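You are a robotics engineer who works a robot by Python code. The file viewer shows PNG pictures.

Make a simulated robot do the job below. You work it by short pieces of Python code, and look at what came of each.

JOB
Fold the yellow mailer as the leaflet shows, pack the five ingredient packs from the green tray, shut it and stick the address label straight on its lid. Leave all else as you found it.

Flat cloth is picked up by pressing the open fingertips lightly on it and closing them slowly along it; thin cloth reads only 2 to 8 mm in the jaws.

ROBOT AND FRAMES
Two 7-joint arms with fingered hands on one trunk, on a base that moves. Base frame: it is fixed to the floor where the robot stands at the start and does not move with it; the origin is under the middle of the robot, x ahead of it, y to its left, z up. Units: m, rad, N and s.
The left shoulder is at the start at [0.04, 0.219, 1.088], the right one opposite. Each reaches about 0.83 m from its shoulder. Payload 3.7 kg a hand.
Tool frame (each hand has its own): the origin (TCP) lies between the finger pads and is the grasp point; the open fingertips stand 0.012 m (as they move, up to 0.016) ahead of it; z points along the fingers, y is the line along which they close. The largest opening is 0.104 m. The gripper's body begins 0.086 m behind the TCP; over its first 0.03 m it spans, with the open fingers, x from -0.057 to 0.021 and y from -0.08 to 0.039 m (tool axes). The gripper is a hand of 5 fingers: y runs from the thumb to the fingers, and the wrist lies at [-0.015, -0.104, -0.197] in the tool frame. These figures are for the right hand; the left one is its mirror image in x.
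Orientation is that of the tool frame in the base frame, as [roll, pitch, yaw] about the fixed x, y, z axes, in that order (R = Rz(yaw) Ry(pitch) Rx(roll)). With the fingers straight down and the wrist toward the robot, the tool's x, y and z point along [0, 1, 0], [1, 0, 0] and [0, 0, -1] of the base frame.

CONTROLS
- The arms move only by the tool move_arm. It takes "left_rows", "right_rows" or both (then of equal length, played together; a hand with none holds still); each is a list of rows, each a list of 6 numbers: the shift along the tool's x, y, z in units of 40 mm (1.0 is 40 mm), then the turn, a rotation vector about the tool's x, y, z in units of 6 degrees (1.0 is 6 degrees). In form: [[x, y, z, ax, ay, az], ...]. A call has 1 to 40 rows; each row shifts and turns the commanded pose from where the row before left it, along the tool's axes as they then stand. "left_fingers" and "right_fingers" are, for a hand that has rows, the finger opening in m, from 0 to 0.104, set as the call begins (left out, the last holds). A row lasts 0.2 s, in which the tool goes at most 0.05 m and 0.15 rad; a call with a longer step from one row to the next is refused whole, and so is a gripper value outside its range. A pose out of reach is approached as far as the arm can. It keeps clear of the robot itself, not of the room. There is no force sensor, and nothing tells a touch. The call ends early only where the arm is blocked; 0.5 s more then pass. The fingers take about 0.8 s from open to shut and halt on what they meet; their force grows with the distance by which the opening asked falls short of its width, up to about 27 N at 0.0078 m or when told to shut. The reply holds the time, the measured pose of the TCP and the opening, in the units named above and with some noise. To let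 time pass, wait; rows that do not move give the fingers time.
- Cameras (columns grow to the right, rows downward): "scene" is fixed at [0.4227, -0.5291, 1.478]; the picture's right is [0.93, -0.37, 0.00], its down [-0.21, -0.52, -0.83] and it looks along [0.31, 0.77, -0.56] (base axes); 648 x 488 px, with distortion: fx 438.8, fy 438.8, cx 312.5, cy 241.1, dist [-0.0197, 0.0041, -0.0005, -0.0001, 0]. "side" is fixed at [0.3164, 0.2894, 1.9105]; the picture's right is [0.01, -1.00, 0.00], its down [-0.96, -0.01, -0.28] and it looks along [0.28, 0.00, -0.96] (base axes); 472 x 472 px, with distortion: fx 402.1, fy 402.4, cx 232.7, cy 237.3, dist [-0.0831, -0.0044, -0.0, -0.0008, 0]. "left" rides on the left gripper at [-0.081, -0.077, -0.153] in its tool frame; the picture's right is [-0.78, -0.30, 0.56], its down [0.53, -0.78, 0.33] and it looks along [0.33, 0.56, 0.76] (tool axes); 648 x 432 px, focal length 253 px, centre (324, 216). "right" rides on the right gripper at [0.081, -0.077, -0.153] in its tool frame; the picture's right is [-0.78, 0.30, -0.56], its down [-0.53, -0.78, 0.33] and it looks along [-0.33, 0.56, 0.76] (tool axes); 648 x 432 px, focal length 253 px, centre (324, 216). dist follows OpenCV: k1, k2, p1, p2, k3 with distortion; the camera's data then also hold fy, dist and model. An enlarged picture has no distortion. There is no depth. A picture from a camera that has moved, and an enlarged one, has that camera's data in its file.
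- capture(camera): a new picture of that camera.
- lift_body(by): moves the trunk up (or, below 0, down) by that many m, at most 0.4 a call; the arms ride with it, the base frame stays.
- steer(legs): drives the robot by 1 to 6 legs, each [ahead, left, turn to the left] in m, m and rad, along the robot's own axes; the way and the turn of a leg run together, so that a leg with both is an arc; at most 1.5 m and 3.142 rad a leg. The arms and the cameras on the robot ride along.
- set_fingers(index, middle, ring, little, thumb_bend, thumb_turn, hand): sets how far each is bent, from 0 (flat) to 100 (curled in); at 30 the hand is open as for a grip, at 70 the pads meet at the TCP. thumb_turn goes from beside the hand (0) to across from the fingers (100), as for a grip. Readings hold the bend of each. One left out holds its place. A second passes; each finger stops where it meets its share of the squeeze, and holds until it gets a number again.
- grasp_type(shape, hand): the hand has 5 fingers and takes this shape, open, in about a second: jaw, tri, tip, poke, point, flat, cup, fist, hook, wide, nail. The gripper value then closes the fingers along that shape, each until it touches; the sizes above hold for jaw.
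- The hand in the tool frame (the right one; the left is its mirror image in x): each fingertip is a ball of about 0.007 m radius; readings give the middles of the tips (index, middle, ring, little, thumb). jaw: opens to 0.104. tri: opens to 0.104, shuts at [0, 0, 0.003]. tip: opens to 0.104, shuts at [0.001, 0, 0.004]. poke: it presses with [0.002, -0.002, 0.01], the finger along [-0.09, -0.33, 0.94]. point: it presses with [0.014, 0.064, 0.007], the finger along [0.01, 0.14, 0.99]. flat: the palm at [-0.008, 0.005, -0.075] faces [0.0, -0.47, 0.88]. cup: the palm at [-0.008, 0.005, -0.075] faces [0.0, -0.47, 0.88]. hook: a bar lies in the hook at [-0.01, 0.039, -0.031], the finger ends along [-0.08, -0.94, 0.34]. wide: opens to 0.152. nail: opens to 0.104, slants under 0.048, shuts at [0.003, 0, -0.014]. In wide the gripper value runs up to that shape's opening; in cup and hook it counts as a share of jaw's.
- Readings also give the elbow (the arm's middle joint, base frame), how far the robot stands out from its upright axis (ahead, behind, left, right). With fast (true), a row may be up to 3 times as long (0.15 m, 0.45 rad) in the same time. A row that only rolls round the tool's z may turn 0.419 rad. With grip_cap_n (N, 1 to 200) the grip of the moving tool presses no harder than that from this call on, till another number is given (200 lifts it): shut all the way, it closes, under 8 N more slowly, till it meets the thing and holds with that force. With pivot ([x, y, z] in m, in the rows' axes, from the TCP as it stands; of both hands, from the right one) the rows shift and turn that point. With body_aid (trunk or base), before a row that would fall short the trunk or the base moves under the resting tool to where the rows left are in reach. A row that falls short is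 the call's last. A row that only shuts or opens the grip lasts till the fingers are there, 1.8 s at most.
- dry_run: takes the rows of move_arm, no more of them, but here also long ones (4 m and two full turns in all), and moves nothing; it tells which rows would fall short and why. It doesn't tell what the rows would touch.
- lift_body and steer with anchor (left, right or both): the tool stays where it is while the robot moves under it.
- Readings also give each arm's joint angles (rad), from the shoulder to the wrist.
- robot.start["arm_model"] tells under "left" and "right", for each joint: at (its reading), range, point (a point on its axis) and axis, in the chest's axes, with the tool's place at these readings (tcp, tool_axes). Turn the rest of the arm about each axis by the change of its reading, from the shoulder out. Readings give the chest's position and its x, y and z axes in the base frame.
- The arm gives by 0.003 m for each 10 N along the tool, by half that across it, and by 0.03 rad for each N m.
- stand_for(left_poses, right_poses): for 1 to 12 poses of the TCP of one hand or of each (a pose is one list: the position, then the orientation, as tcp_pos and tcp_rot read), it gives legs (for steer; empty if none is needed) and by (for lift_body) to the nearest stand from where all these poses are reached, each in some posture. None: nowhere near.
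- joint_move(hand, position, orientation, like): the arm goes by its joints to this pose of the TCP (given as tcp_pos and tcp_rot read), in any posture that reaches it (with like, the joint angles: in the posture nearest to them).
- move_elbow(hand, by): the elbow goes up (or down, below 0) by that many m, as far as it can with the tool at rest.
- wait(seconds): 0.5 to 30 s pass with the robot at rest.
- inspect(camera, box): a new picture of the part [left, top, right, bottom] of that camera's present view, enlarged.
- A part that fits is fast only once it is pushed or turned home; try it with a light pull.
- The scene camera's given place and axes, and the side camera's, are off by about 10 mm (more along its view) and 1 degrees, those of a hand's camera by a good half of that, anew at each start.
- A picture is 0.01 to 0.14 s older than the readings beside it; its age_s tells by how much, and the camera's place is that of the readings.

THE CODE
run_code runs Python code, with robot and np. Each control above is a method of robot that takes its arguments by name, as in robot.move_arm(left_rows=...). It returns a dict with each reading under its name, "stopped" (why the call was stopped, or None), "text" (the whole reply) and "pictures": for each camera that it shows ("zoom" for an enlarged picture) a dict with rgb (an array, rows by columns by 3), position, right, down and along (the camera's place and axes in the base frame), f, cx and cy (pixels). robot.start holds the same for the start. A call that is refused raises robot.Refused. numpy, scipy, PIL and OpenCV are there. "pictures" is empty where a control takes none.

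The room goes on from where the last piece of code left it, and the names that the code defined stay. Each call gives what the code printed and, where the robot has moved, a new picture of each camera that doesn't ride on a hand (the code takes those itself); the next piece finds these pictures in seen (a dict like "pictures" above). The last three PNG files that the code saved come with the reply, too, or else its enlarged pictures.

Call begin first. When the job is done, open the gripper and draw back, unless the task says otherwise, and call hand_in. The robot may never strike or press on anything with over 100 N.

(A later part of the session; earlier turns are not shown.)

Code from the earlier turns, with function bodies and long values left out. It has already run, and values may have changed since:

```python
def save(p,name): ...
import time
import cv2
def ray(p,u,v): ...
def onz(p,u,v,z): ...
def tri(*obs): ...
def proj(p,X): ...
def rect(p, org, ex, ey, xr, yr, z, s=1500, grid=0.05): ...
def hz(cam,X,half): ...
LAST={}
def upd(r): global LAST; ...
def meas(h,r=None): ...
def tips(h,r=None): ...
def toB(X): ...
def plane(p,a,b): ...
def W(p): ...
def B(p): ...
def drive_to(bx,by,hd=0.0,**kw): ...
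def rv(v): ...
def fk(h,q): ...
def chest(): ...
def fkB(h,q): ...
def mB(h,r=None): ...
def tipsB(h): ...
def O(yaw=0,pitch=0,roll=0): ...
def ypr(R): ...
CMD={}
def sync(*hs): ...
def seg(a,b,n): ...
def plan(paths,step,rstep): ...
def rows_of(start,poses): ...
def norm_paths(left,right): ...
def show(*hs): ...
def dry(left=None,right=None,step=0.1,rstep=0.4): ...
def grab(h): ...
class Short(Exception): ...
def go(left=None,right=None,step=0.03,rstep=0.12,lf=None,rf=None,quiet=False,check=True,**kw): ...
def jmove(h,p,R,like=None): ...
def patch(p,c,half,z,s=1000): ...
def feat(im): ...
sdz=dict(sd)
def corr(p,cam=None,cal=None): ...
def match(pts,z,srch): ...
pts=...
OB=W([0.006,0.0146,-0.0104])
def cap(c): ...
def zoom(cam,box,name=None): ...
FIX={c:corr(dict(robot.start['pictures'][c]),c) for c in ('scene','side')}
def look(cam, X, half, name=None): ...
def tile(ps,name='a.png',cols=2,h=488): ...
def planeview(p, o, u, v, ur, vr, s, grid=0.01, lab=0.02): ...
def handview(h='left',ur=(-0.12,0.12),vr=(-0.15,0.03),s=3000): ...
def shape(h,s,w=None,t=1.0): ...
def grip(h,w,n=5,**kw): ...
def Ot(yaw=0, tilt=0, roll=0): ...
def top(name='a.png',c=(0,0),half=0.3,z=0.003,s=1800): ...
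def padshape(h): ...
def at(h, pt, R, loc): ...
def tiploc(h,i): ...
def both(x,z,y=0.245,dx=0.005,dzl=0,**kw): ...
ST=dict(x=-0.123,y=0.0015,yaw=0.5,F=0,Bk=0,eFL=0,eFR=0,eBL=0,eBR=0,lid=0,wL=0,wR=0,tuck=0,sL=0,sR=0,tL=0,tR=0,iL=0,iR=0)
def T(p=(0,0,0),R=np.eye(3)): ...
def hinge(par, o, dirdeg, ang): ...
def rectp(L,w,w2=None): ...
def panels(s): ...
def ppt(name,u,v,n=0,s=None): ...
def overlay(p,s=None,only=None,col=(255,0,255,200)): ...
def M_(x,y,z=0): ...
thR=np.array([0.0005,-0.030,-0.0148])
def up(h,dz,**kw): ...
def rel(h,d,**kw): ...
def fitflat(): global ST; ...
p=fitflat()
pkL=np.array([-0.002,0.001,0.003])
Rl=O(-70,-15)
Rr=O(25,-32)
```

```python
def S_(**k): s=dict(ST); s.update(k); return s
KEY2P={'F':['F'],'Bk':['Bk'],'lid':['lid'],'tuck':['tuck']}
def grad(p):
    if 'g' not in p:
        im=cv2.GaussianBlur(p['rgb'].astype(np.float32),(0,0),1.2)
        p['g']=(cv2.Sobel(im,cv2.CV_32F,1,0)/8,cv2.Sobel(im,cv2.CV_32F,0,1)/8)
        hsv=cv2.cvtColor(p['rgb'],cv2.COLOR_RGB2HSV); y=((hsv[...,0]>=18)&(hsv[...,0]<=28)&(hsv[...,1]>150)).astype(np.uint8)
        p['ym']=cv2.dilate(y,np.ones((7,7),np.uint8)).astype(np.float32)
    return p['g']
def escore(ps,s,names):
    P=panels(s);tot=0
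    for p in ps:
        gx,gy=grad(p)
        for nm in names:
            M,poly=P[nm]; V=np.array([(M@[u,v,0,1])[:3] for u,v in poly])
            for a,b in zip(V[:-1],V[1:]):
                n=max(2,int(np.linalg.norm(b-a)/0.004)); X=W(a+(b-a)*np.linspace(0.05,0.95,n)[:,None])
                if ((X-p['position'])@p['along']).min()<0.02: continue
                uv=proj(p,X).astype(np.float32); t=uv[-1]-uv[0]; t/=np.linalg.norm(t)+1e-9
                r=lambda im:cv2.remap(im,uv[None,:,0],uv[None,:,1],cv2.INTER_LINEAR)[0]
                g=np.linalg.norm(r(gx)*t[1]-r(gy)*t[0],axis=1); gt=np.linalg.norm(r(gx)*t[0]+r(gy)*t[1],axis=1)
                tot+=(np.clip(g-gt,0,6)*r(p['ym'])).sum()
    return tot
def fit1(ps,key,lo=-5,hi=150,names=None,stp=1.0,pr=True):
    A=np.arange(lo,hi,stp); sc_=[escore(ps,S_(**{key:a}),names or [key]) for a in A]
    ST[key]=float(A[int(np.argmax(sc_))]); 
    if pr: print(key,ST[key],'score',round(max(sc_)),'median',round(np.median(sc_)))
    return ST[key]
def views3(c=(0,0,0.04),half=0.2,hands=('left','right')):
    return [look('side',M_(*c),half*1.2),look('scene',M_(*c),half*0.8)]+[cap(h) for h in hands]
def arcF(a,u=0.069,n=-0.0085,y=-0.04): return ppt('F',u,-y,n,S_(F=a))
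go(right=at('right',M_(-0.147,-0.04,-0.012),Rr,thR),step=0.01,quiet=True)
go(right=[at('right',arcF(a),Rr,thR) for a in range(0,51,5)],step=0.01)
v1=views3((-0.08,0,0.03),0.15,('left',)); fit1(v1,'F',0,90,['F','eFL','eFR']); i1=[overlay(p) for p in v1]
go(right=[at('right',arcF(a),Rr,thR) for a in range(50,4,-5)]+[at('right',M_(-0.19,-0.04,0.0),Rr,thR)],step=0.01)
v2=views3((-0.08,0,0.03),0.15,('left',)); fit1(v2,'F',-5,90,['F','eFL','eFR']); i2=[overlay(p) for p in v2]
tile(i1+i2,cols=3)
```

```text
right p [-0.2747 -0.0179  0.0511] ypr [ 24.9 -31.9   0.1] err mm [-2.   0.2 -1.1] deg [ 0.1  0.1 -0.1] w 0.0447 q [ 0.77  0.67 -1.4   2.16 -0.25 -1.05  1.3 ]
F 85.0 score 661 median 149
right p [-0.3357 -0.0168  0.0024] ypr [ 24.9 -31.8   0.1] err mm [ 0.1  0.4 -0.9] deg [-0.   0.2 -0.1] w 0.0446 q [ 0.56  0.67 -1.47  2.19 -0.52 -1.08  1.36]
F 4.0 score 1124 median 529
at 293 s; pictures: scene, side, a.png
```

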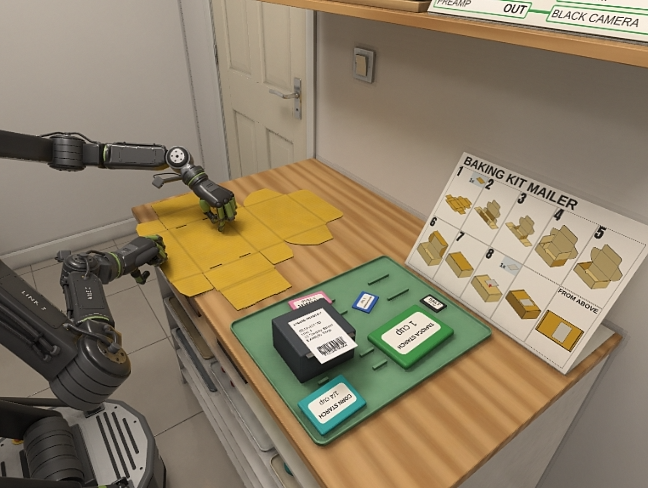

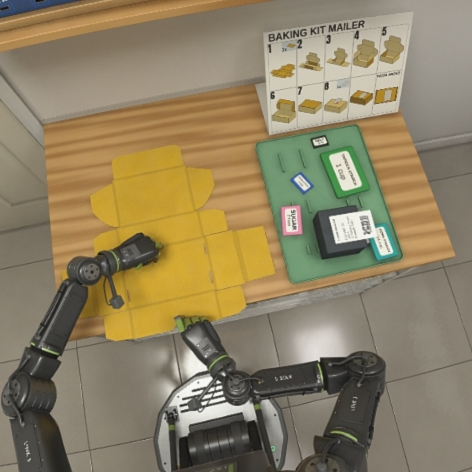

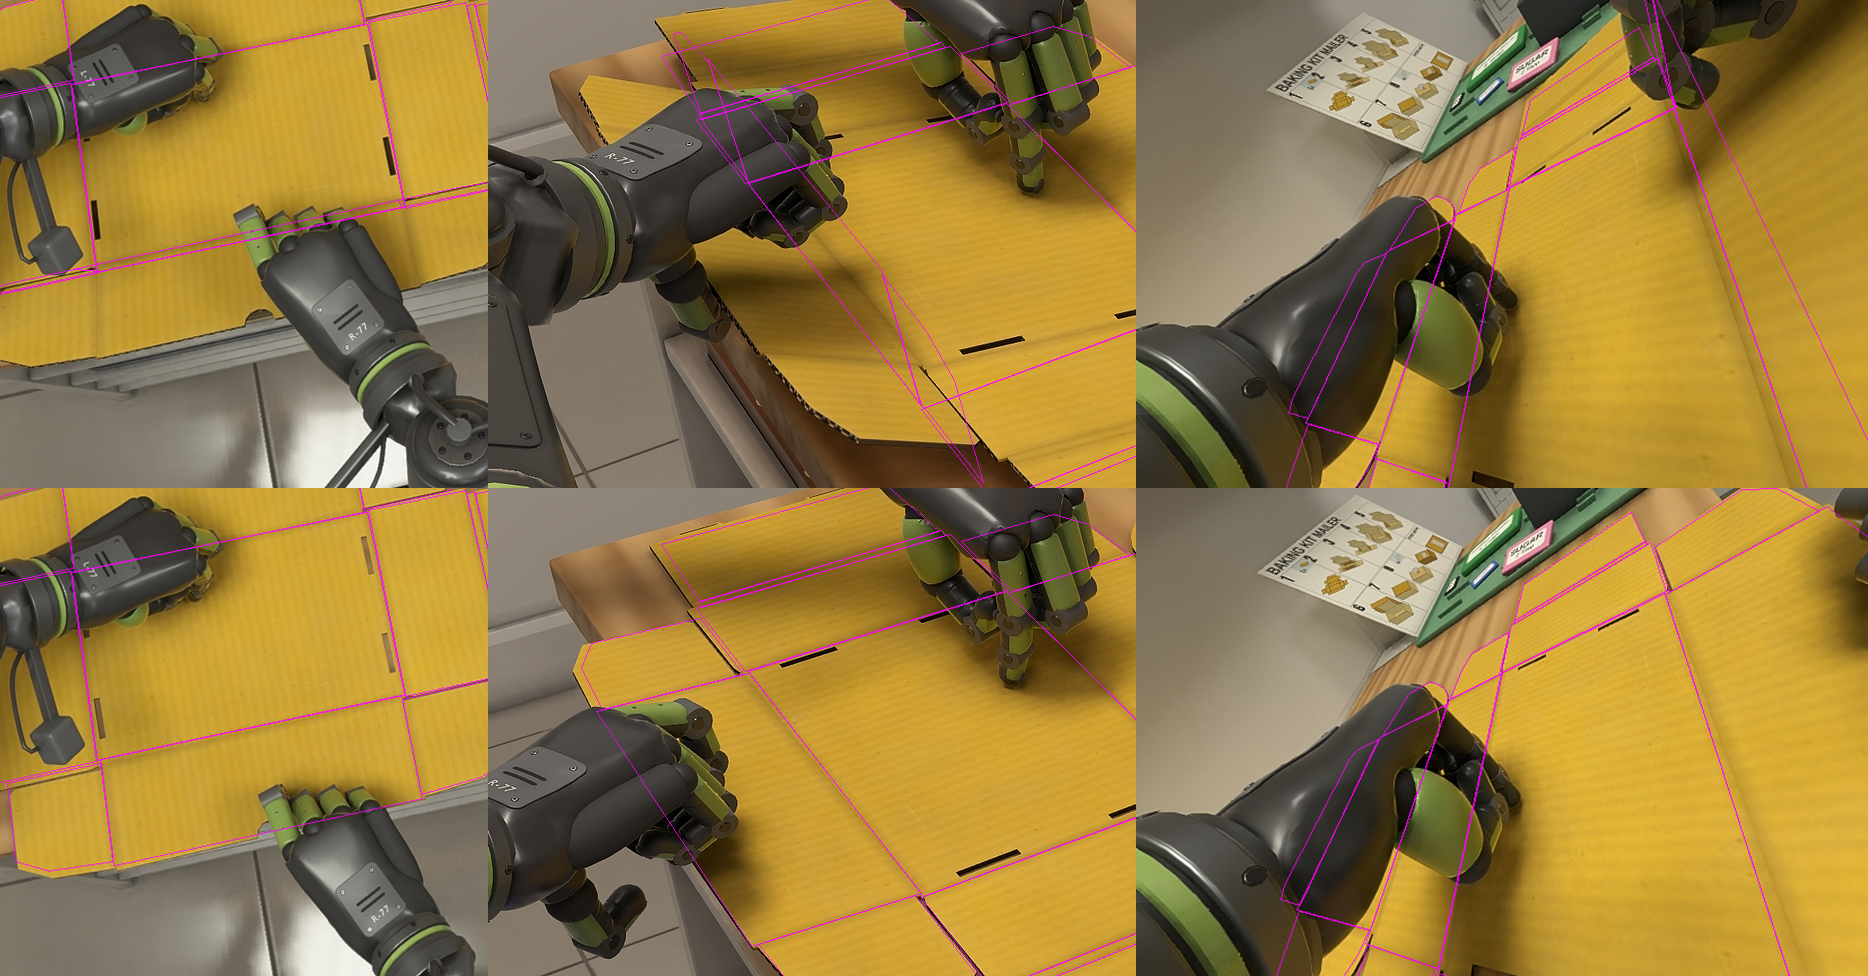

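```python
up('left',0.025)
ST['F']=3; fitflat()
Rl=O(-75,-15)
go(left=[at('left',M_(-0.025,0.04,0.025),Rl,pkL)],quiet=True)
go(left=at('left',M_(-0.025,0.04,0.003),Rl,pkL),step=0.01); print(tipsB('left')[0])
go(right=[at('right',M_(-0.185,-0.04,-0.012),Rr,thR),at('right',M_(-0.147,-0.04,-0.012),Rr,thR)],step=0.01,quiet=True)
go(right=[at('right',arcF(a),Rr,thR) for a in range(0,51,5)],step=0.01)
ST['F']=50;v1=views3((-0.08,0,0.03),0.15,('left',));  i1=[overlay(p) for p in v1]; show('left')
tile(i1,cols=3)
```

```text
6 -0.17707991177164198 0.007570139528888497 0.05429829734522651
left p [-0.1986  0.0463  0.0131] ypr [-75.1 -15.6   0.2] err mm [ 2.  -3.4  7.5] deg [-0.5 -0.3 -0. ] w 0.0 q [ 0.98  0.58 -1.18  1.39  1.74 -0.8  -0.88]
[-0.2001  0.0456  0.0099]
right p [-0.2744 -0.0189  0.05  ] ypr [ 24.9 -32.1  -0. ] err mm [-0.9  0.  -2.2] deg [ 0.1 -0.1 -0.1] w 0.0441 q [ 0.77  0.67 -1.41  2.16 -0.26 -1.04  1.3 ]
left p [-0.1985  0.0474  0.0118] ypr [-75.  -15.3   0.2] err mm [ 2.2 -2.3  6.2] deg [-0.3 -0.3  0. ] w 0.0 q [ 0.98  0.58 -1.18  1.39  1.74 -0.8  -0.88]
at 301 s; pictures: scene, side, a.png
```

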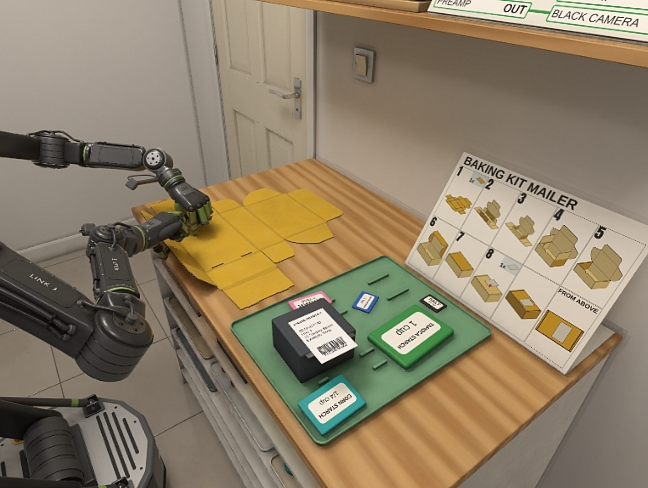

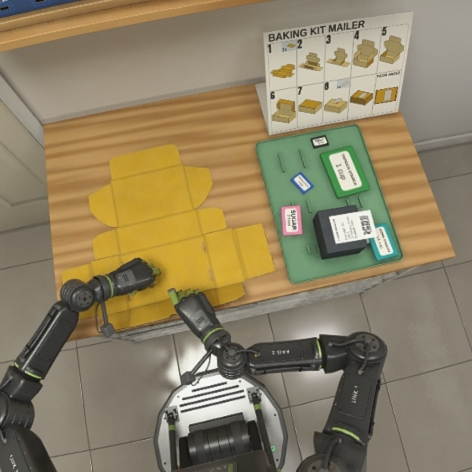

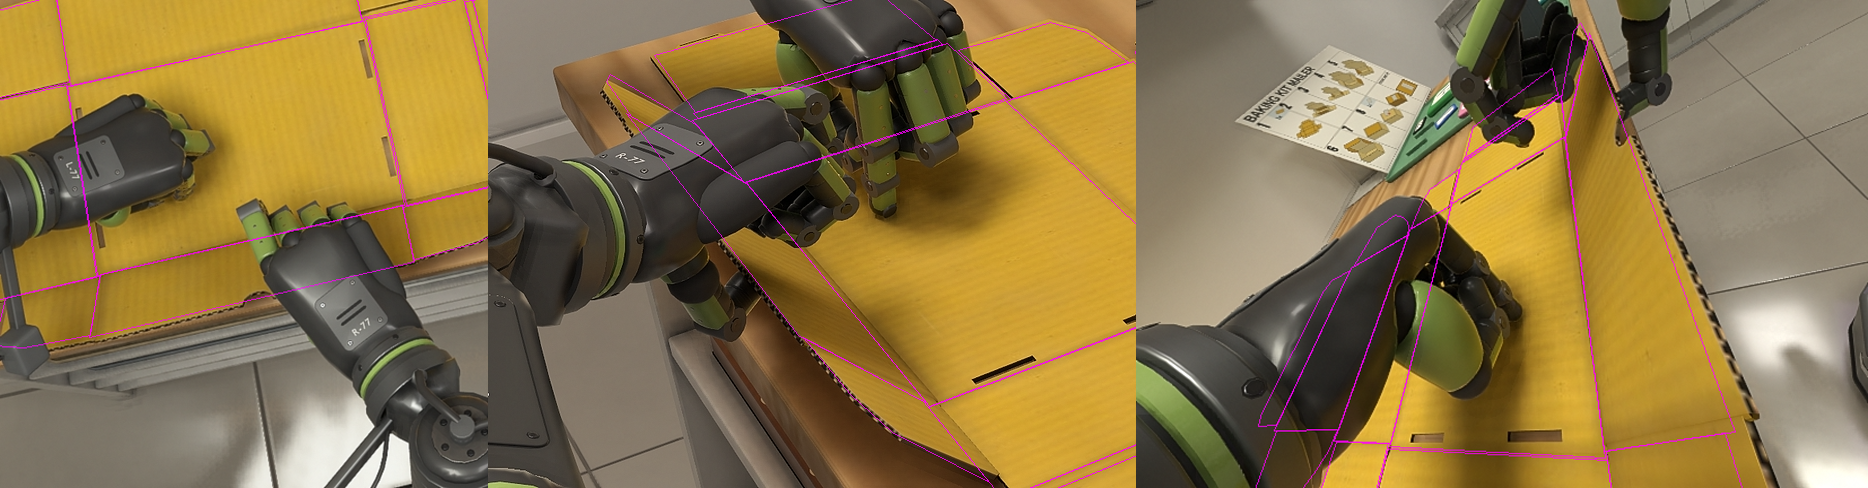

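```python
yy=lambda a: np.interp(a,[50,85],[-0.04,-0.075])
go(right=[at('right',arcF(a,y=yy(a)),Rr,thR) for a in range(55,106,5)],step=0.01)
ST['F']=100;v1=views3((-0.08,0,0.03),0.15,('left',)); fit1(v1,'F',70,120,['F','eFL','eFR']); i1=[overlay(p) for p in v1]; show('left')
go(right=[at('right',arcF(a,y=-0.075),Rr,thR) for a in range(100,9,-10)]+[at('right',M_(-0.19,-0.075,0.01),Rr,thR)],step=0.012)
v2=views3((-0.08,0,0.03),0.15,('left',)); fit1(v2,'F',5,100,['F','eFL','eFR']); i2=[overlay(p) for p in v2]
tile(i1+i2,cols=3)
```

```text
right p [-0.215  -0.0538  0.075 ] ypr [ 24.8 -32.    0.1] err mm [-2.   0.1  1.3] deg [ 0.1  0.  -0.1] w 0.0441 q [ 0.9   0.75 -1.36  2.05 -0.07 -0.88  1.26]
F 114.0 score 295 median 245
left p [-0.1961  0.0458  0.0134] ypr [-75.  -15.7   0.4] err mm [ 4.5 -3.9  7.8] deg [-0.5 -0.6  0.1] w 0.0 q [ 0.98  0.58 -1.18  1.39  1.74 -0.8  -0.88]
right p [-0.3369 -0.0529  0.0127] ypr [ 24.7 -31.9  -0.2] err mm [-0.2  1.1 -0.6] deg [-0.2  0.  -0.4] w 0.0444 q [ 0.56  0.81 -1.44  2.26 -0.51 -1.02  1.38]
F 37.0 score 376 median 243
at 309 s; pictures: scene, side, a.png
```

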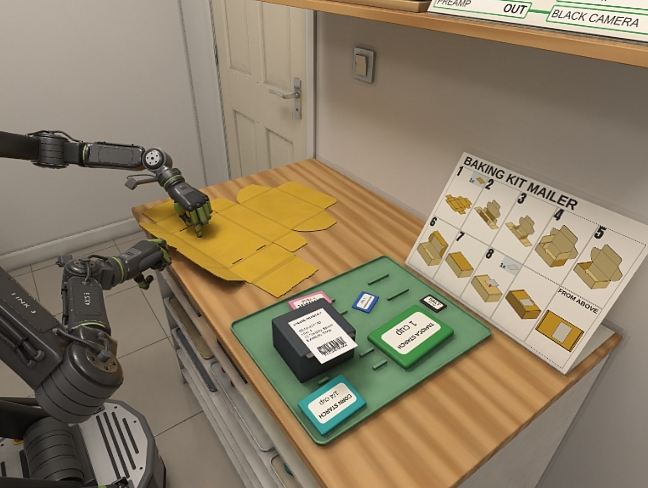

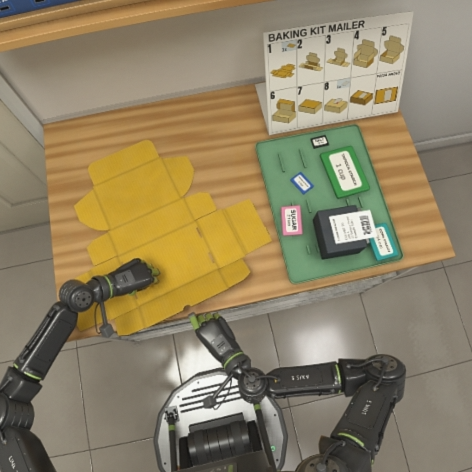

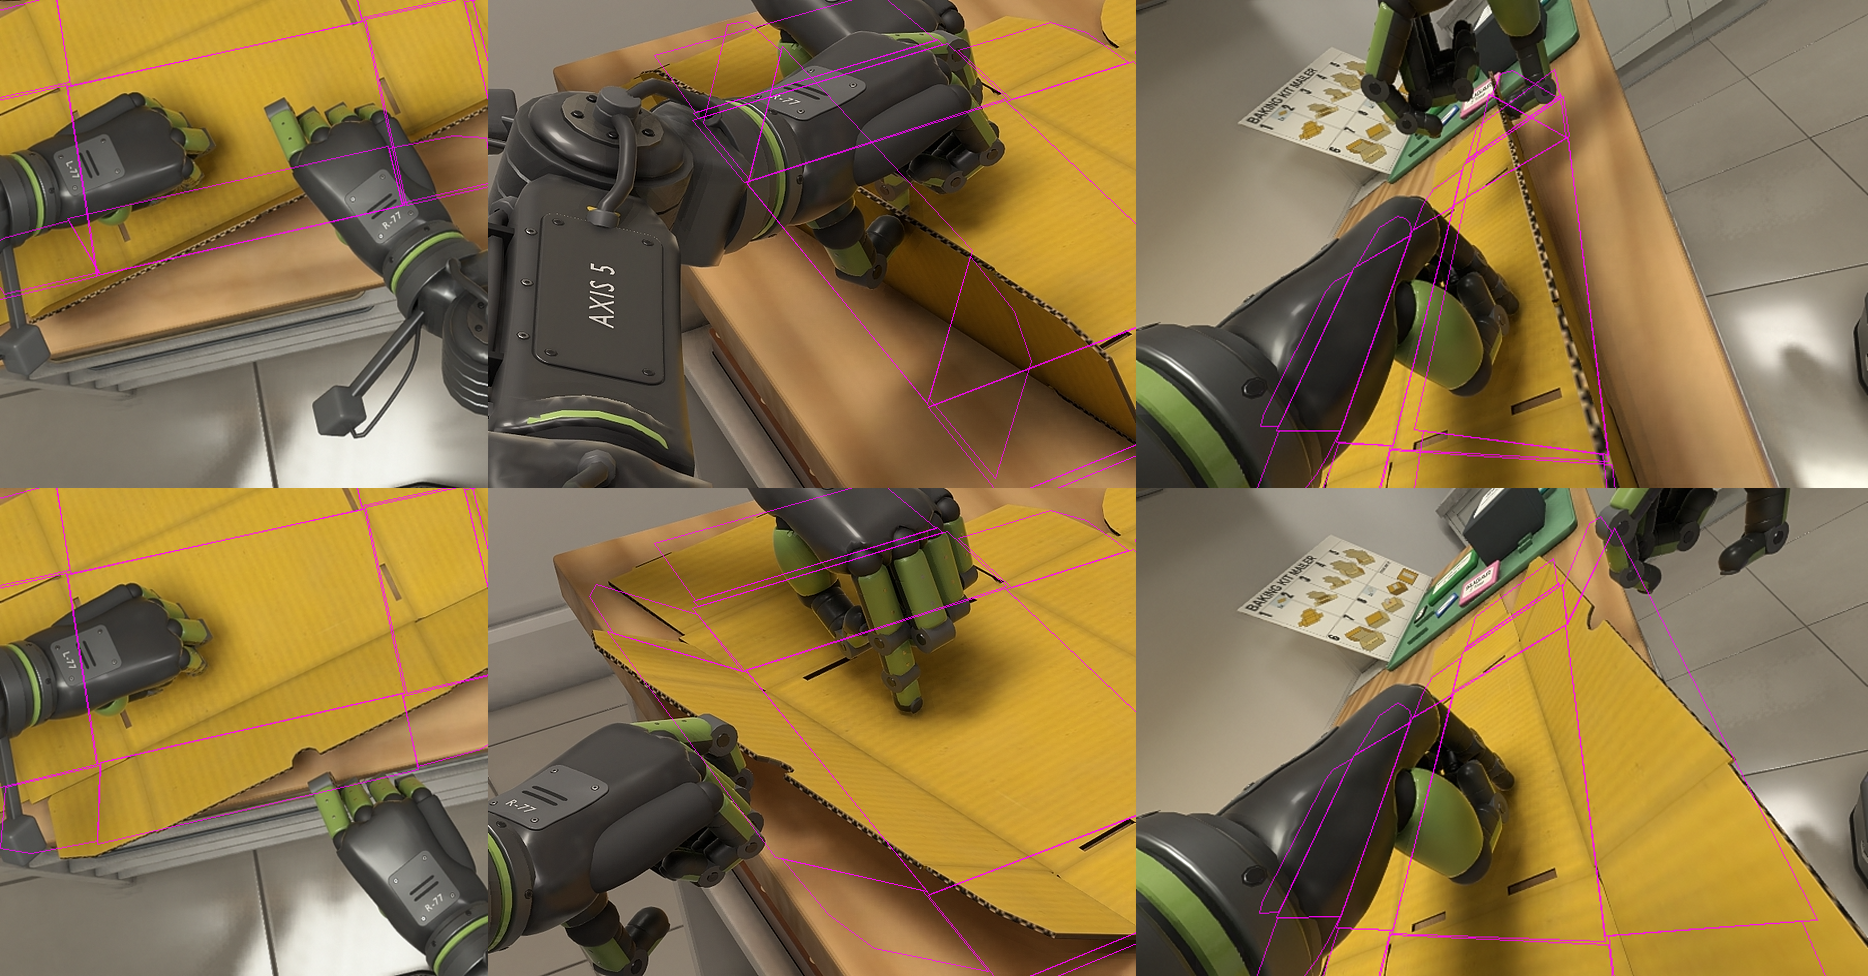

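```python
from scipy.optimize import minimize
ALL=list(panels(ST))
def fitn(ps,keys,names=None,rounds=((0.012,4),(0.005,2),(0.002,1)),pr=True):
    names=names or ALL
    for dl,da in rounds:
        for rep in range(2):
            for k in keys:
                d=dl if k in('x','y') else (da*0.5 if k=='yaw' else da*2)
                nm=names if k in('x','y','yaw') else SUB.get(k,[k])
                A=ST[k]+np.linspace(-d,d,7); ST[k]=float(A[int(np.argmax([escore(ps,S_(**{k:a}),nm) for a in A]))])
    if pr: print({k:round(ST[k],4 if k in 'xy' else 1) for k in keys})
SUB={'F':['F','eFL','eFR'],'Bk':['Bk','eBL','eBR'],'lid':['lid','wL','wR','tuck'],'sL':['sL','iL'],'sR':['sR','iR'],'tL':['iL'],'tR':['iR']}
def pose2(p,uvL,uvR,mL,mR,z=0.003):
    a=B(onz(p,*uvL,OB[2]+z))[:2];b=B(onz(p,*uvR,OB[2]+z))[:2]; d=b-a; m=np.array(mR)-np.array(mL)
    ang=np.arctan2(d[1],d[0])-np.arctan2(m[1],m[0]); ang=(ang+np.pi)%(2*np.pi)-np.pi
    t=(a+b)/2-rv([0,0,ang])[:2,:2]@((np.array(mL)+np.array(mR))/2); ST.update(x=t[0],y=t[1],yaw=np.degrees(ang)); print(t,np.degrees(ang),np.linalg.norm(d),np.linalg.norm(m))
pose2(FIX['side'],(88,169),(271,242),(0.306,0.11),(-0.07,-0.288))
t0=time.time()
v=[look('side',M_(0.08,0),0.34),look('scene',M_(0.05,0),0.2)]
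fitn(v,['x','y','yaw'],[n for n in ALL if n not in SUB['F']]); fit1(v,'F',5,80,SUB['F']); print(time.time()-t0)
tile([overlay(p) for p in v],h=700)
```

```text
[-0.1159  0.018 ] 7.658370734057058 0.5855797670810159 0.5475216890681135
{'x': -0.1473, 'y': 0.0036, 'yaw': 12.3}
F 30.0 score 1540 median 583
6.710218667984009
at 309 s; pictures: a.png
```

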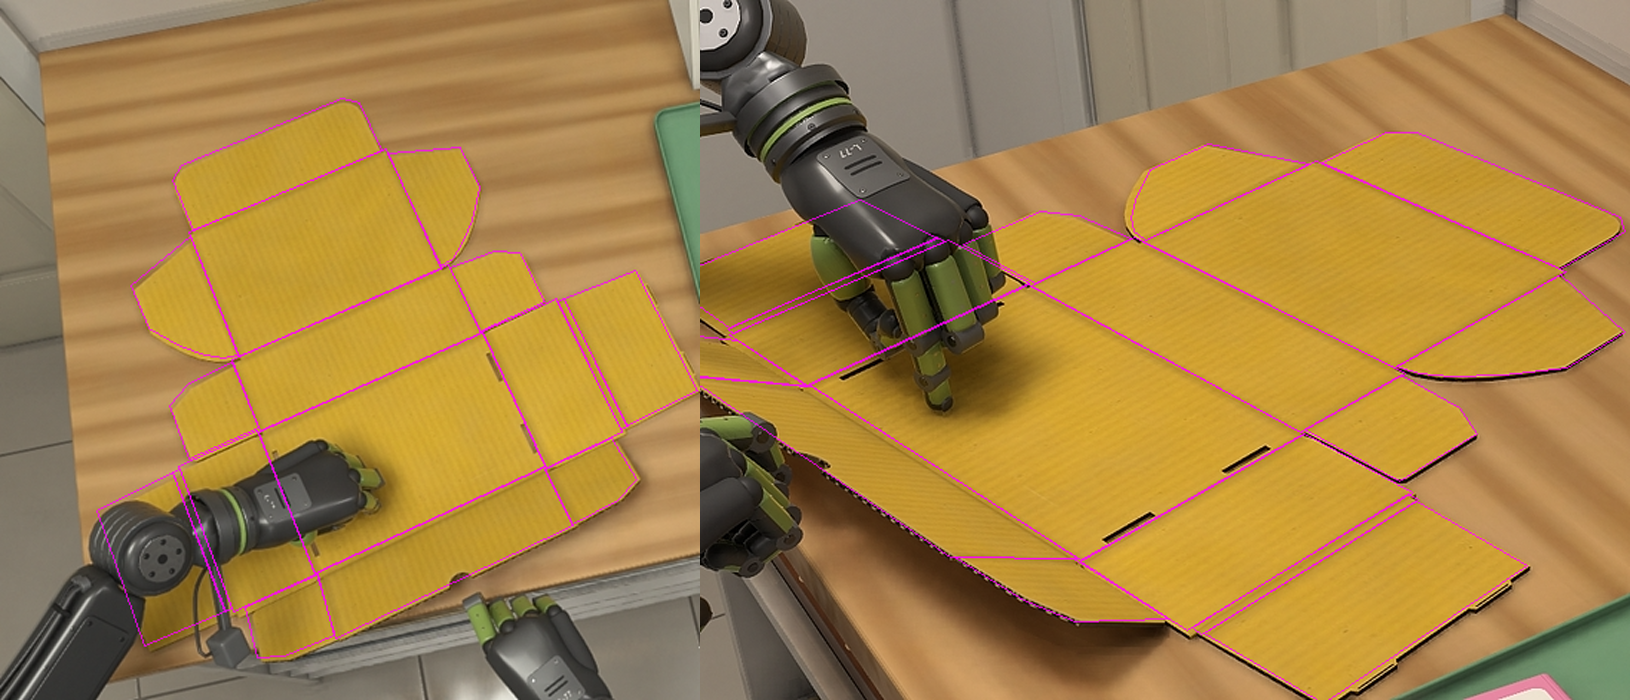

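```python
def chain(name,pts_,rad):
    out=[];pts_=np.array(pts_,float)/1000; rad=np.array(rad,float)/1000
    for i in range(len(pts_)-1):
        n=max(1,int(np.ceil(np.linalg.norm(pts_[i+1]-pts_[i])/0.007)))
        for k in range(n): out.append((name+str(i),*(pts_[i]+(pts_[i+1]-pts_[i])*k/n),rad[i]+(rad[i+1]-rad[i])*k/n))
    out.append((name+'T',*pts_[-1],rad[-1])); return out
BODY=sum([chain('palm',[(x,26,-81),(x*0.75-4,-10,-98),(x*0.55-7,-45,-115)],[11,15,22]) for x in (8,-10,-28,-44)],[])
BODY+=chain('wrist',[(-15,-62,-142),(-15,-104,-197)],[36,48])+chain('cam',[(-5,-70,-150),(85,-85,-160)],[12,12])+[('camB',.083,-.081,-.159,.024)]
def fing(name,x0,x1,a,b,c,m=(28,-80)): return chain(name,[(x0,*m),(x0+(x1-x0)*.45,*a),(x0+(x1-x0)*.8,*b),(x1,*c)],[9,8.5,7.5,7])
def thumb(x,a,b,c): return chain('th',[(8,-28,-90),(x[0],*a),(x[1],*b),(x[2],*c)],[15,11,8.5,7])
CURL=fing('mid',-11,-9,(32,-30),(3,-30),(-5,-47))+fing('ring',-29,-25,(26,-33),(-2,-35),(-7,-55),(22,-80))+fing('lit',-46,-37,(18,-43),(-3,-45),(-8,-62),(14,-80))
def HAND(s,w=None):
    if s in('jaw','tip','tri'):
        t=np.clip(w/0.104,0,1); L=lambda a,b:tuple(np.array(a)+(np.array(b)-np.array(a))*t)
        o=thumb((5,2,0),L((-31,-50),(-42,-50)),L((-19,-16),(-54,-19)),L((-8,3),(-59,2)))+fing('idx',9,6 if s=='jaw' else 0,L((24,-34),(44,-36)),L((15,-10),(53,-12)),L((7,4),(58,4)))
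        if s=='tip': o+=CURL
        else:
            o+=fing('mid',-11,-11,L((38,-30),(63,-41)),L((22,-5),(65,-12)),L((7,4),(59,4)))
            if s=='jaw': o+=fing('ring',-29,-28,L((30,-34),(52,-40)),L((19,-10),(58,-15)),L((8,0),(60,0)),(22,-80))+fing('lit',-46,-43,L((16,-45),(35,-48)),L((13,-26),(47,-31)),L((10,-12),(57,-19)),(14,-80))
            else: o+=[c for c in CURL if not c[0].startswith('mid')]
    elif s=='nail': o=thumb((5,2,0),(-45,-55),(-53,-21),(-30,-15))+fing('idx',9,0,(56,-42),(45,-19),(29,-14))+CURL
    elif s=='poke': o=thumb((10,9,6),(-44,-52),(-22,-27),(-3,-41))+fing('idx',9,2,(15,-35),(7,-11),(1,3))+CURL
    elif s=='point': o=thumb((18,20,18),(-18,-50),(8,-29),(31,-27))+fing('idx',9,14,(50,-42),(58,-16),(62,0))+CURL
    o=o+BODY
    return [c[0] for c in o],np.array([c[1:4] for c in o]),np.array([c[4] for c in o])
def hpts(h,pose,hand):
    n,P,r=hand; P=P*([-1,1,1] if h=='left' else 1); return n,pose[0]+P@pose[1].T,r
def polydist(M,poly,X):
    L=(X-M[:3,3])@M[:3,:3]; V=np.array(poly); E=np.roll(V,-1,0)-V
    D=L[:,None,:2]-V[None]; t=np.clip((D*E).sum(-1)/(E*E).sum(-1),0,1); d=np.linalg.norm(D-t[...,None]*E,axis=-1).min(1)
    cr=E[None,:,0]*D[...,1]-E[None,:,1]*D[...,0]; ins=(cr>=0).all(1)|(cr<=0).all(1); d[ins]=0
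    return np.hypot(d,L[:,2])-0.0015
def clear(h,pose,hand,s=None,thr=0.006,other=None,skip=()):
    n,X,r=hpts(h,pose,hand); out=[]
    def add(k,d):
        for g in set(x.rstrip('0123456789') for x in n):
            m=np.array([x.rstrip('0123456789')==g for x in n]); i=np.where(m)[0][np.argmin(d[m])]
            if d[i]<thr and n[i] not in skip: out.append((round(d[i]*1000),n[i],k))
    for k,(M,poly) in panels(s or ST).items(): add(k,polydist(M,poly,X)-r)
    add('table',np.where(X[:,0]+r>-0.306,X[:,2]-r,1))
    if other is not None:
        n2,X2,r2=hpts('left' if h=='right' else 'right',*other); add('otherhand',(np.linalg.norm(X[:,None]-X2[None],axis=2)-r2[None]).min(1)-r-0.005)
    return ' '.join('%s/%s:%d'%(b,c,a) for a,b,c in sorted(out))
ptR=np.array([0.0140,0.0620,0.0005]);ptL=ptR*[-1,1,1]
def OM(yaw=0,pitch=0,roll=0): return O(yaw+ST['yaw'],pitch,roll)
pin=at('left',M_(0.035,0.0,0.004),OM(-85,-15),pkL)
def pushF(a,y=0.01,u=0.062): return at('right',ppt('F',u,-y,-0.0085,S_(F=a)),OM(5,np.interp(a,[30,90,150],[-52,-35,-15])),ptR)
for a in range(30,161,10): print(a,clear('right',pushF(a),HAND('point'),S_(F=a),other=(pin,HAND('poke'))),'|',clear('left',pin,HAND('poke'),S_(F=a),skip=('idxT','idx2')))
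```

```text
30 idx2/F:0 idxT/F:0 | 
40 idxT/F:0 idx2/F:1 | 
50 idxT/F:0 idx2/F:2 | 
60 idxT/F:0 idx2/F:2 | 
70 idxT/F:0 idx2/F:3 | 
80 idxT/F:0 idx2/F:4 | 
90 idxT/F:0 idx2/F:4 | 
100 idxT/F:0 idx2/F:5 | 
110 idxT/F:0 idx2/F:5 | 
120 idxT/F:0 idx2/F:5 | 
130 idxT/F:0 idx2/F:6 | 
140 idxT/F:0 idx2/F:6 | 
150 idxT/F:0 idx2/F:6 | 
160 idxT/F:0 idx2/F:6 |
at 309 s; pictures: none, as the robot has not moved
```

```python
up('left',0.03); sync('left')
pin=at('left',M_(0.03,0.005,0.001),OM(-85,-15),pkL)
go(left=(pin[0]+[0,0,0.03],pin[1]),right=(CMD['right'][0]+[-0.03,0,0.03],CMD['right'][1]),quiet=True)
go(left=pin,step=0.01); print(tipsB('left')[0])
shape('right','point',t=1.5); print(tiploc('right',0))
p0=pushF(22); pa=(p0[0]+M_(-0.035,0)-M_(0,0),p0[1])
print(clear('right',pa,HAND('point')),'|',clear('right',p0,HAND('point')))
go(right=[(pa[0]+[0,0,0.03],pa[1]),pa,p0])
go(right=[pushF(a) for a in range(25,91,5)],step=0.008)
ST['F']=90;v1=views3((-0.05,0,0.03),0.18,('left',)); i1=[overlay(p) for p in v1]; show('left')
tile(i1,cols=3)
```

```text
left p [-0.1178  0.0146  0.0121] ypr [-72.5 -15.7  -0.2] err mm [-0.1 -2.6  8.5] deg [-0.7  0.   0.1] w 0.0 q [ 1.08  0.29 -1.12  0.88  1.81 -0.9  -1.08]
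[-0.1202  0.0134  0.0086]
[ 0.0139  0.063  -0.0003]
 | 
right p [-0.3152 -0.0395 -0.0329] ypr [ 17.2 -51.9   0.6] err mm [ 0.4  1.1 -1.2] deg [0.3 0.2 0.3] w 0.0 q [ 0.37  0.63 -1.47  1.88 -1.25 -1.07  1.86]
right p [-0.2802 -0.0318  0.0272] ypr [ 17.6 -35.1   0.1] err mm [-3.7  1.4 -1.1] deg [ 0.1 -0.1  0.3] w 0.0 q [ 0.61  0.64 -1.36  2.12 -0.48 -1.12  1.36]
left p [-0.1158  0.016   0.0129] ypr [-72.4 -15.7  -0.1] err mm [ 1.9 -1.2  9.3] deg [-0.7 -0.1  0.2] w 0.0 q [ 1.08  0.29 -1.12  0.88  1.81 -0.9  -1.08]
at 320 s; pictures: scene, side, a.png
```

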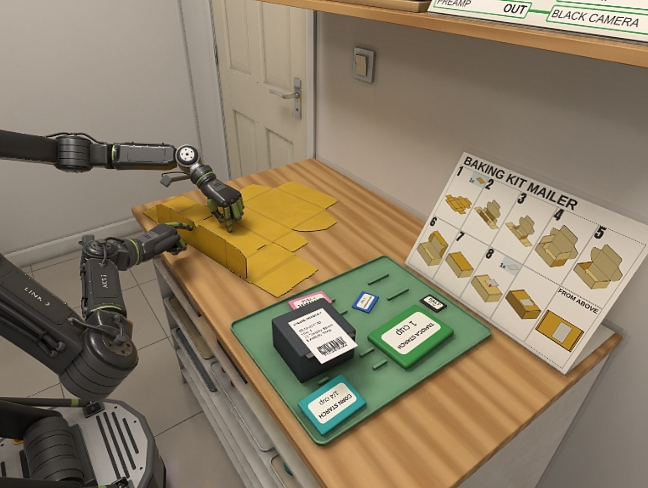

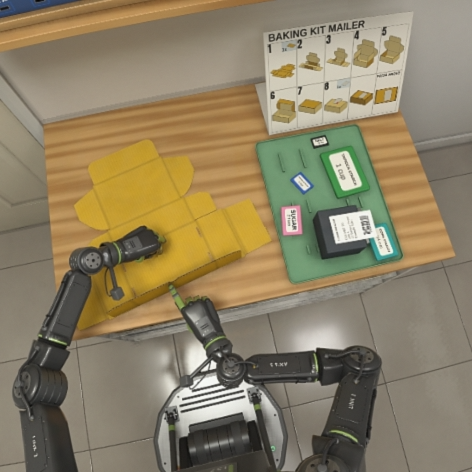

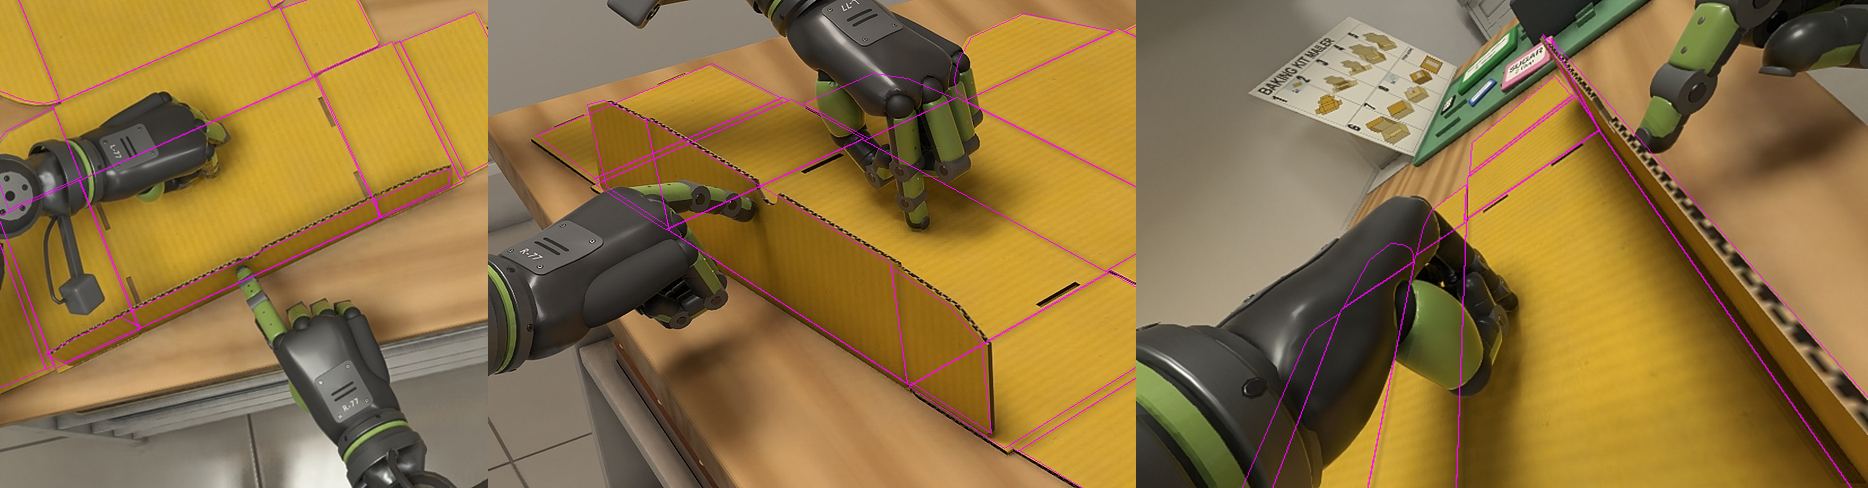

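```python
go(right=[pushF(a) for a in range(95,141,5)],step=0.008)
ST['F']=140;v1=views3((-0.05,0,0.03),0.18,('left',)); fit1(v1,'F',110,160,SUB['F']); i1=[overlay(p) for p in v1]; show('left')
go(right=[pushF(a) for a in range(135,49,-5)],step=0.012,quiet=True)
v2=views3((-0.05,0,0.03),0.18,('left',)); fit1(v2,'F',40,130,SUB['F']); i2=[overlay(p) for p in v2]
upd(robot.wait(seconds=20))
v3=views3((-0.05,0,0.03),0.18,('left',)); fit1(v3,'F',40,130,SUB['F'])
tile(i1+i2,cols=3)
```

```text
right p [-0.2382 -0.0229  0.0303] ypr [ 17.6 -19.1   0.3] err mm [-3.5  1.8  1.5] deg [ 0.5 -0.7  0.4] w 0.0961 q [ 0.84  0.55 -1.3   1.99  0.09 -1.18  1.15]
F 133.0 score 1773 median 935
left p [-0.1157  0.0166  0.0126] ypr [-72.5 -15.6   0. ] err mm [ 1.9 -0.6  9. ] deg [-0.5 -0.2  0.2] w 0.0 q [ 1.08  0.29 -1.12  0.88  1.81 -0.9  -1.08]
F 92.0 score 1913 median 627
F 92.0 score 1933 median 636
at 347 s; pictures: scene, side, a.png
```

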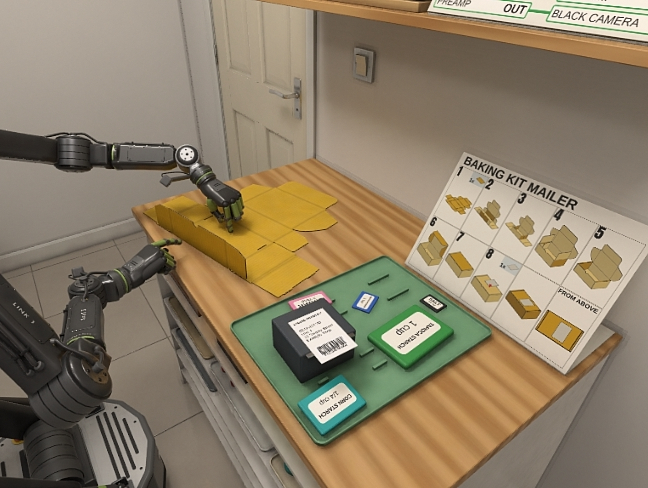

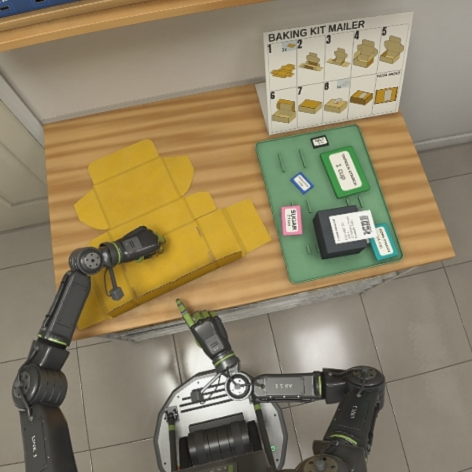

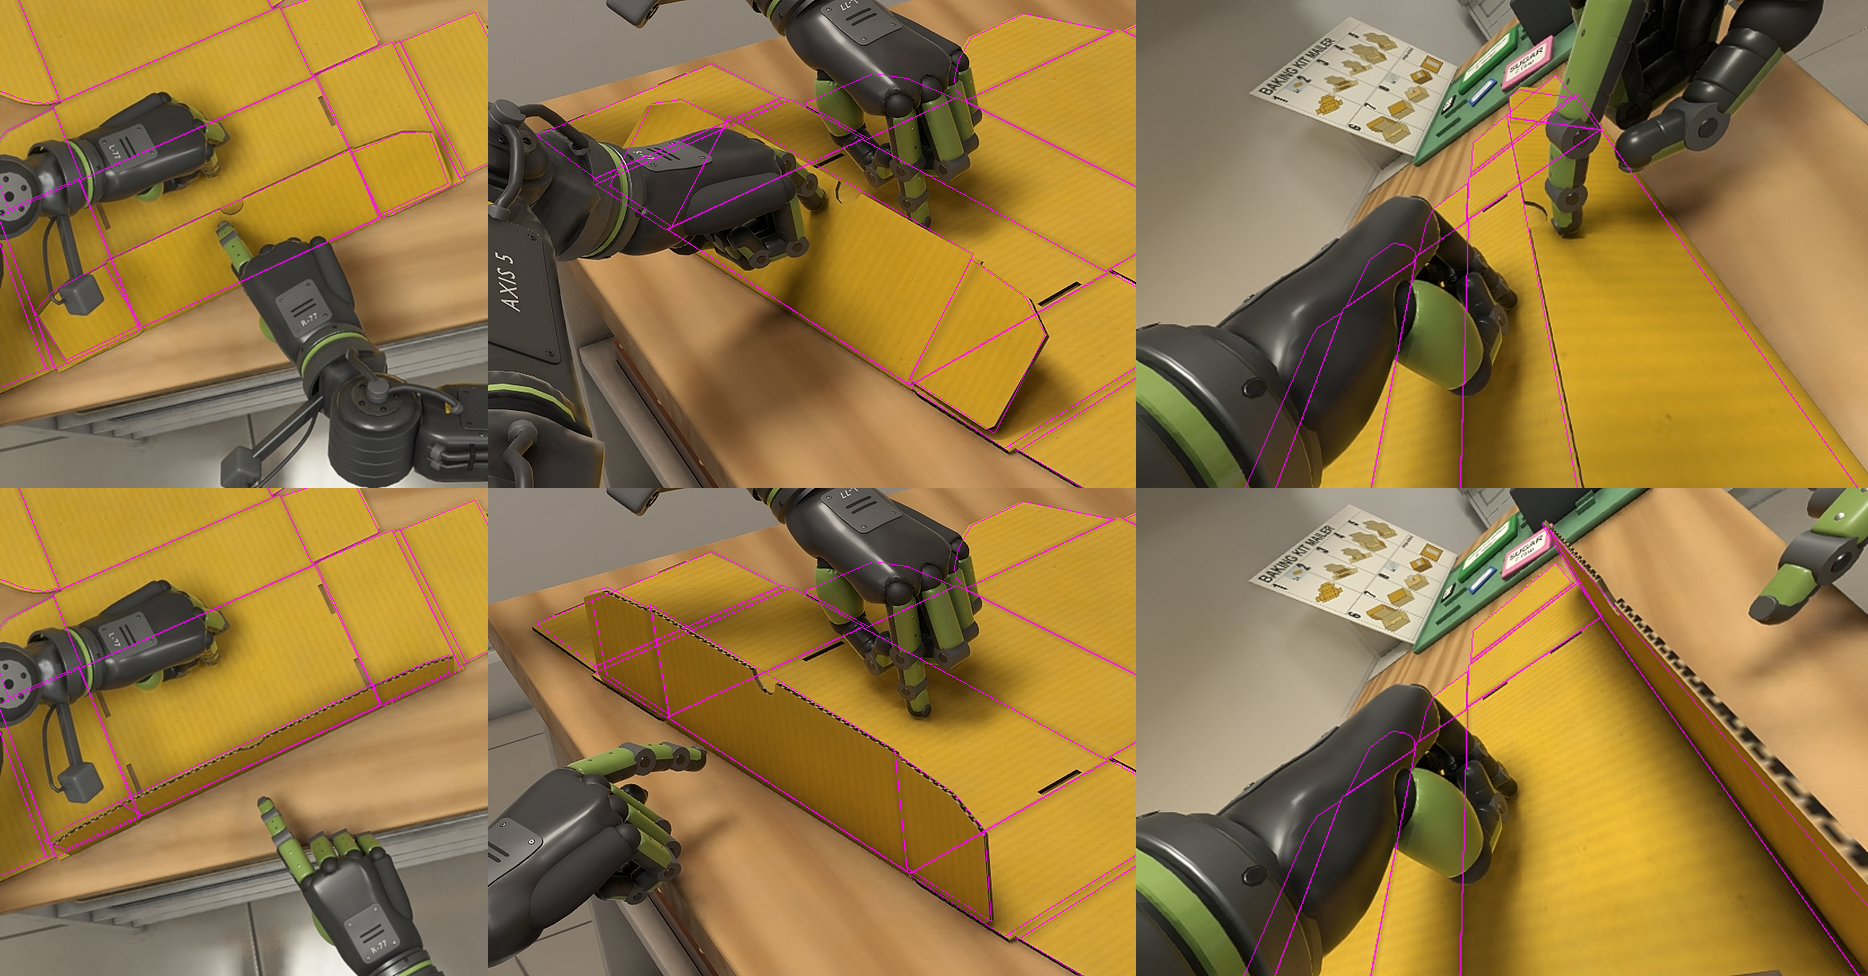

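```python
up('left',0.12); sync('left')
go(left=([-0.15,0.42,0.2],O(-30,0)),right=(M_(-0.13,-0.04,0.14),OM(0,0)),quiet=True)
shape('right','jaw',0.05,t=1.5)
v=[look('side',M_(0.08,0),0.34),look('scene',M_(0.05,0),0.2)]
fitn(v,['x','y','yaw','F'],rounds=((0.004,1.5),(0.002,1)))
g=(M_(-0.074,-0.03,0.06),OM(0,0))
print(clear('right',g,HAND('jaw',0.05)))
go(right=[(g[0]+[0,0,0.07],g[1]),g],step=0.015)
grip('right',0.0,n=6,grip_cap_n=15); show('right'); print(LAST['right_fingertips'])
tile([overlay(p) for p in v]+[cap('right'),look('scene',g[0],0.08)])
```

```text
{'x': -0.1499, 'y': 0.0036, 'yaw': 12.8, 'F': 94.7}

right p [-0.215  -0.0416  0.0583] ypr [12.5  0.1  0.1] err mm [ 0.4  0.4 -1.7] deg [ 0.   0.1 -0.3] w 0.0497 q [ 0.95  0.44 -1.1   1.82  0.53 -1.45  0.91]
right p [-0.2152 -0.0412  0.0583] ypr [12.9 -0.   0.1] err mm [ 0.2  0.8 -1.7] deg [ 0.1 -0.   0.1] w 0.0008 q [ 0.95  0.44 -1.1   1.82  0.54 -1.45  0.91]
[[0.0047, 0.0051, 0.0033], [-0.0108, 0.0053, 0.0026], [-0.0273, 0.0047, 0.002], [-0.0422, 0.0029, -0.0134], [0.0001, -0.0082, 0.0027]]
at 362 s; pictures: scene, side, a.png
```

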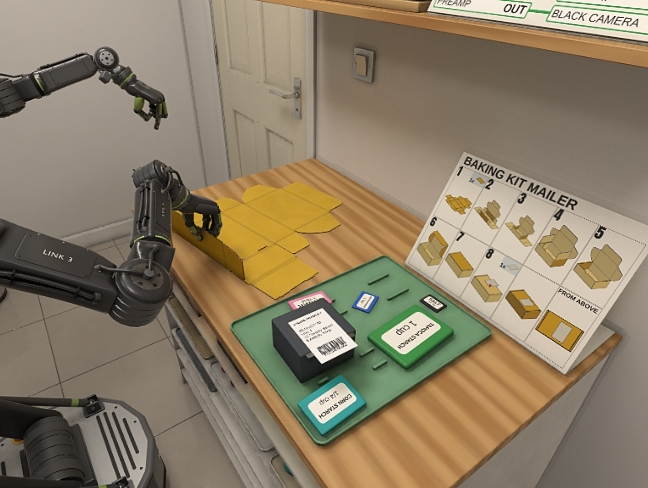

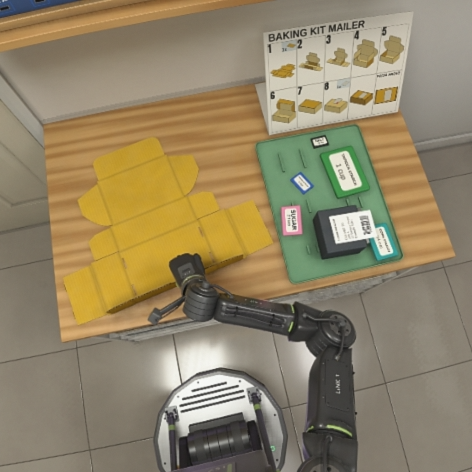

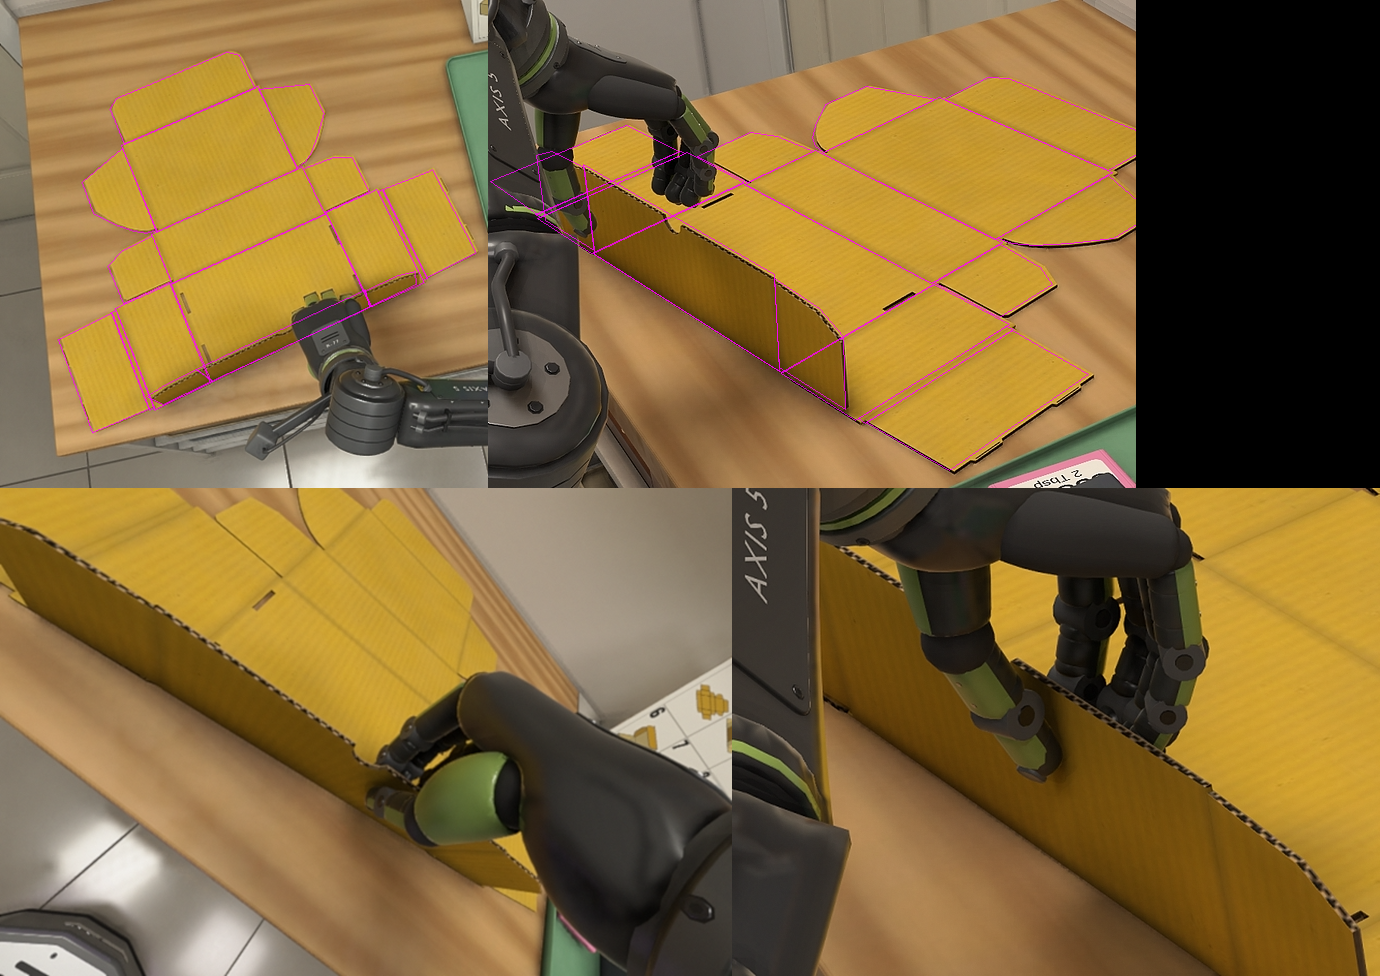

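```python
rel('right',[0,0.125,0.002],step=0.008)
ST['y']+=0.125
grip('right',0.05,n=4)
up('right',0.07); sync()
go(right=([-0.3,-0.05,0.2],O(13,0)),left=([-0.2,0.5,0.25],O(-30,0)),quiet=True)
v=[look('side',M_(0.08,0),0.34),look('scene',M_(0.05,0),0.2)]
fitn(v,['x','y','yaw','F'])
tile([overlay(p) for p in v],h=700)
top('b.png',c=(-0.02,0.15),half=0.32,s=1500);
```

```text
right p [-0.2163  0.0824  0.0604] ypr [12.6  0.1  0.1] err mm [-0.8 -0.5 -1.6] deg [ 0.1  0.1 -0.3] w 0.0 q [ 1.01  0.08 -1.19  1.55  0.43 -1.5   1.01]
{'x': -0.1366, 'y': 0.112, 'yaw': 5.8, 'F': 87.3}
at 371 s; pictures: scene, side, a.png, b.png
```

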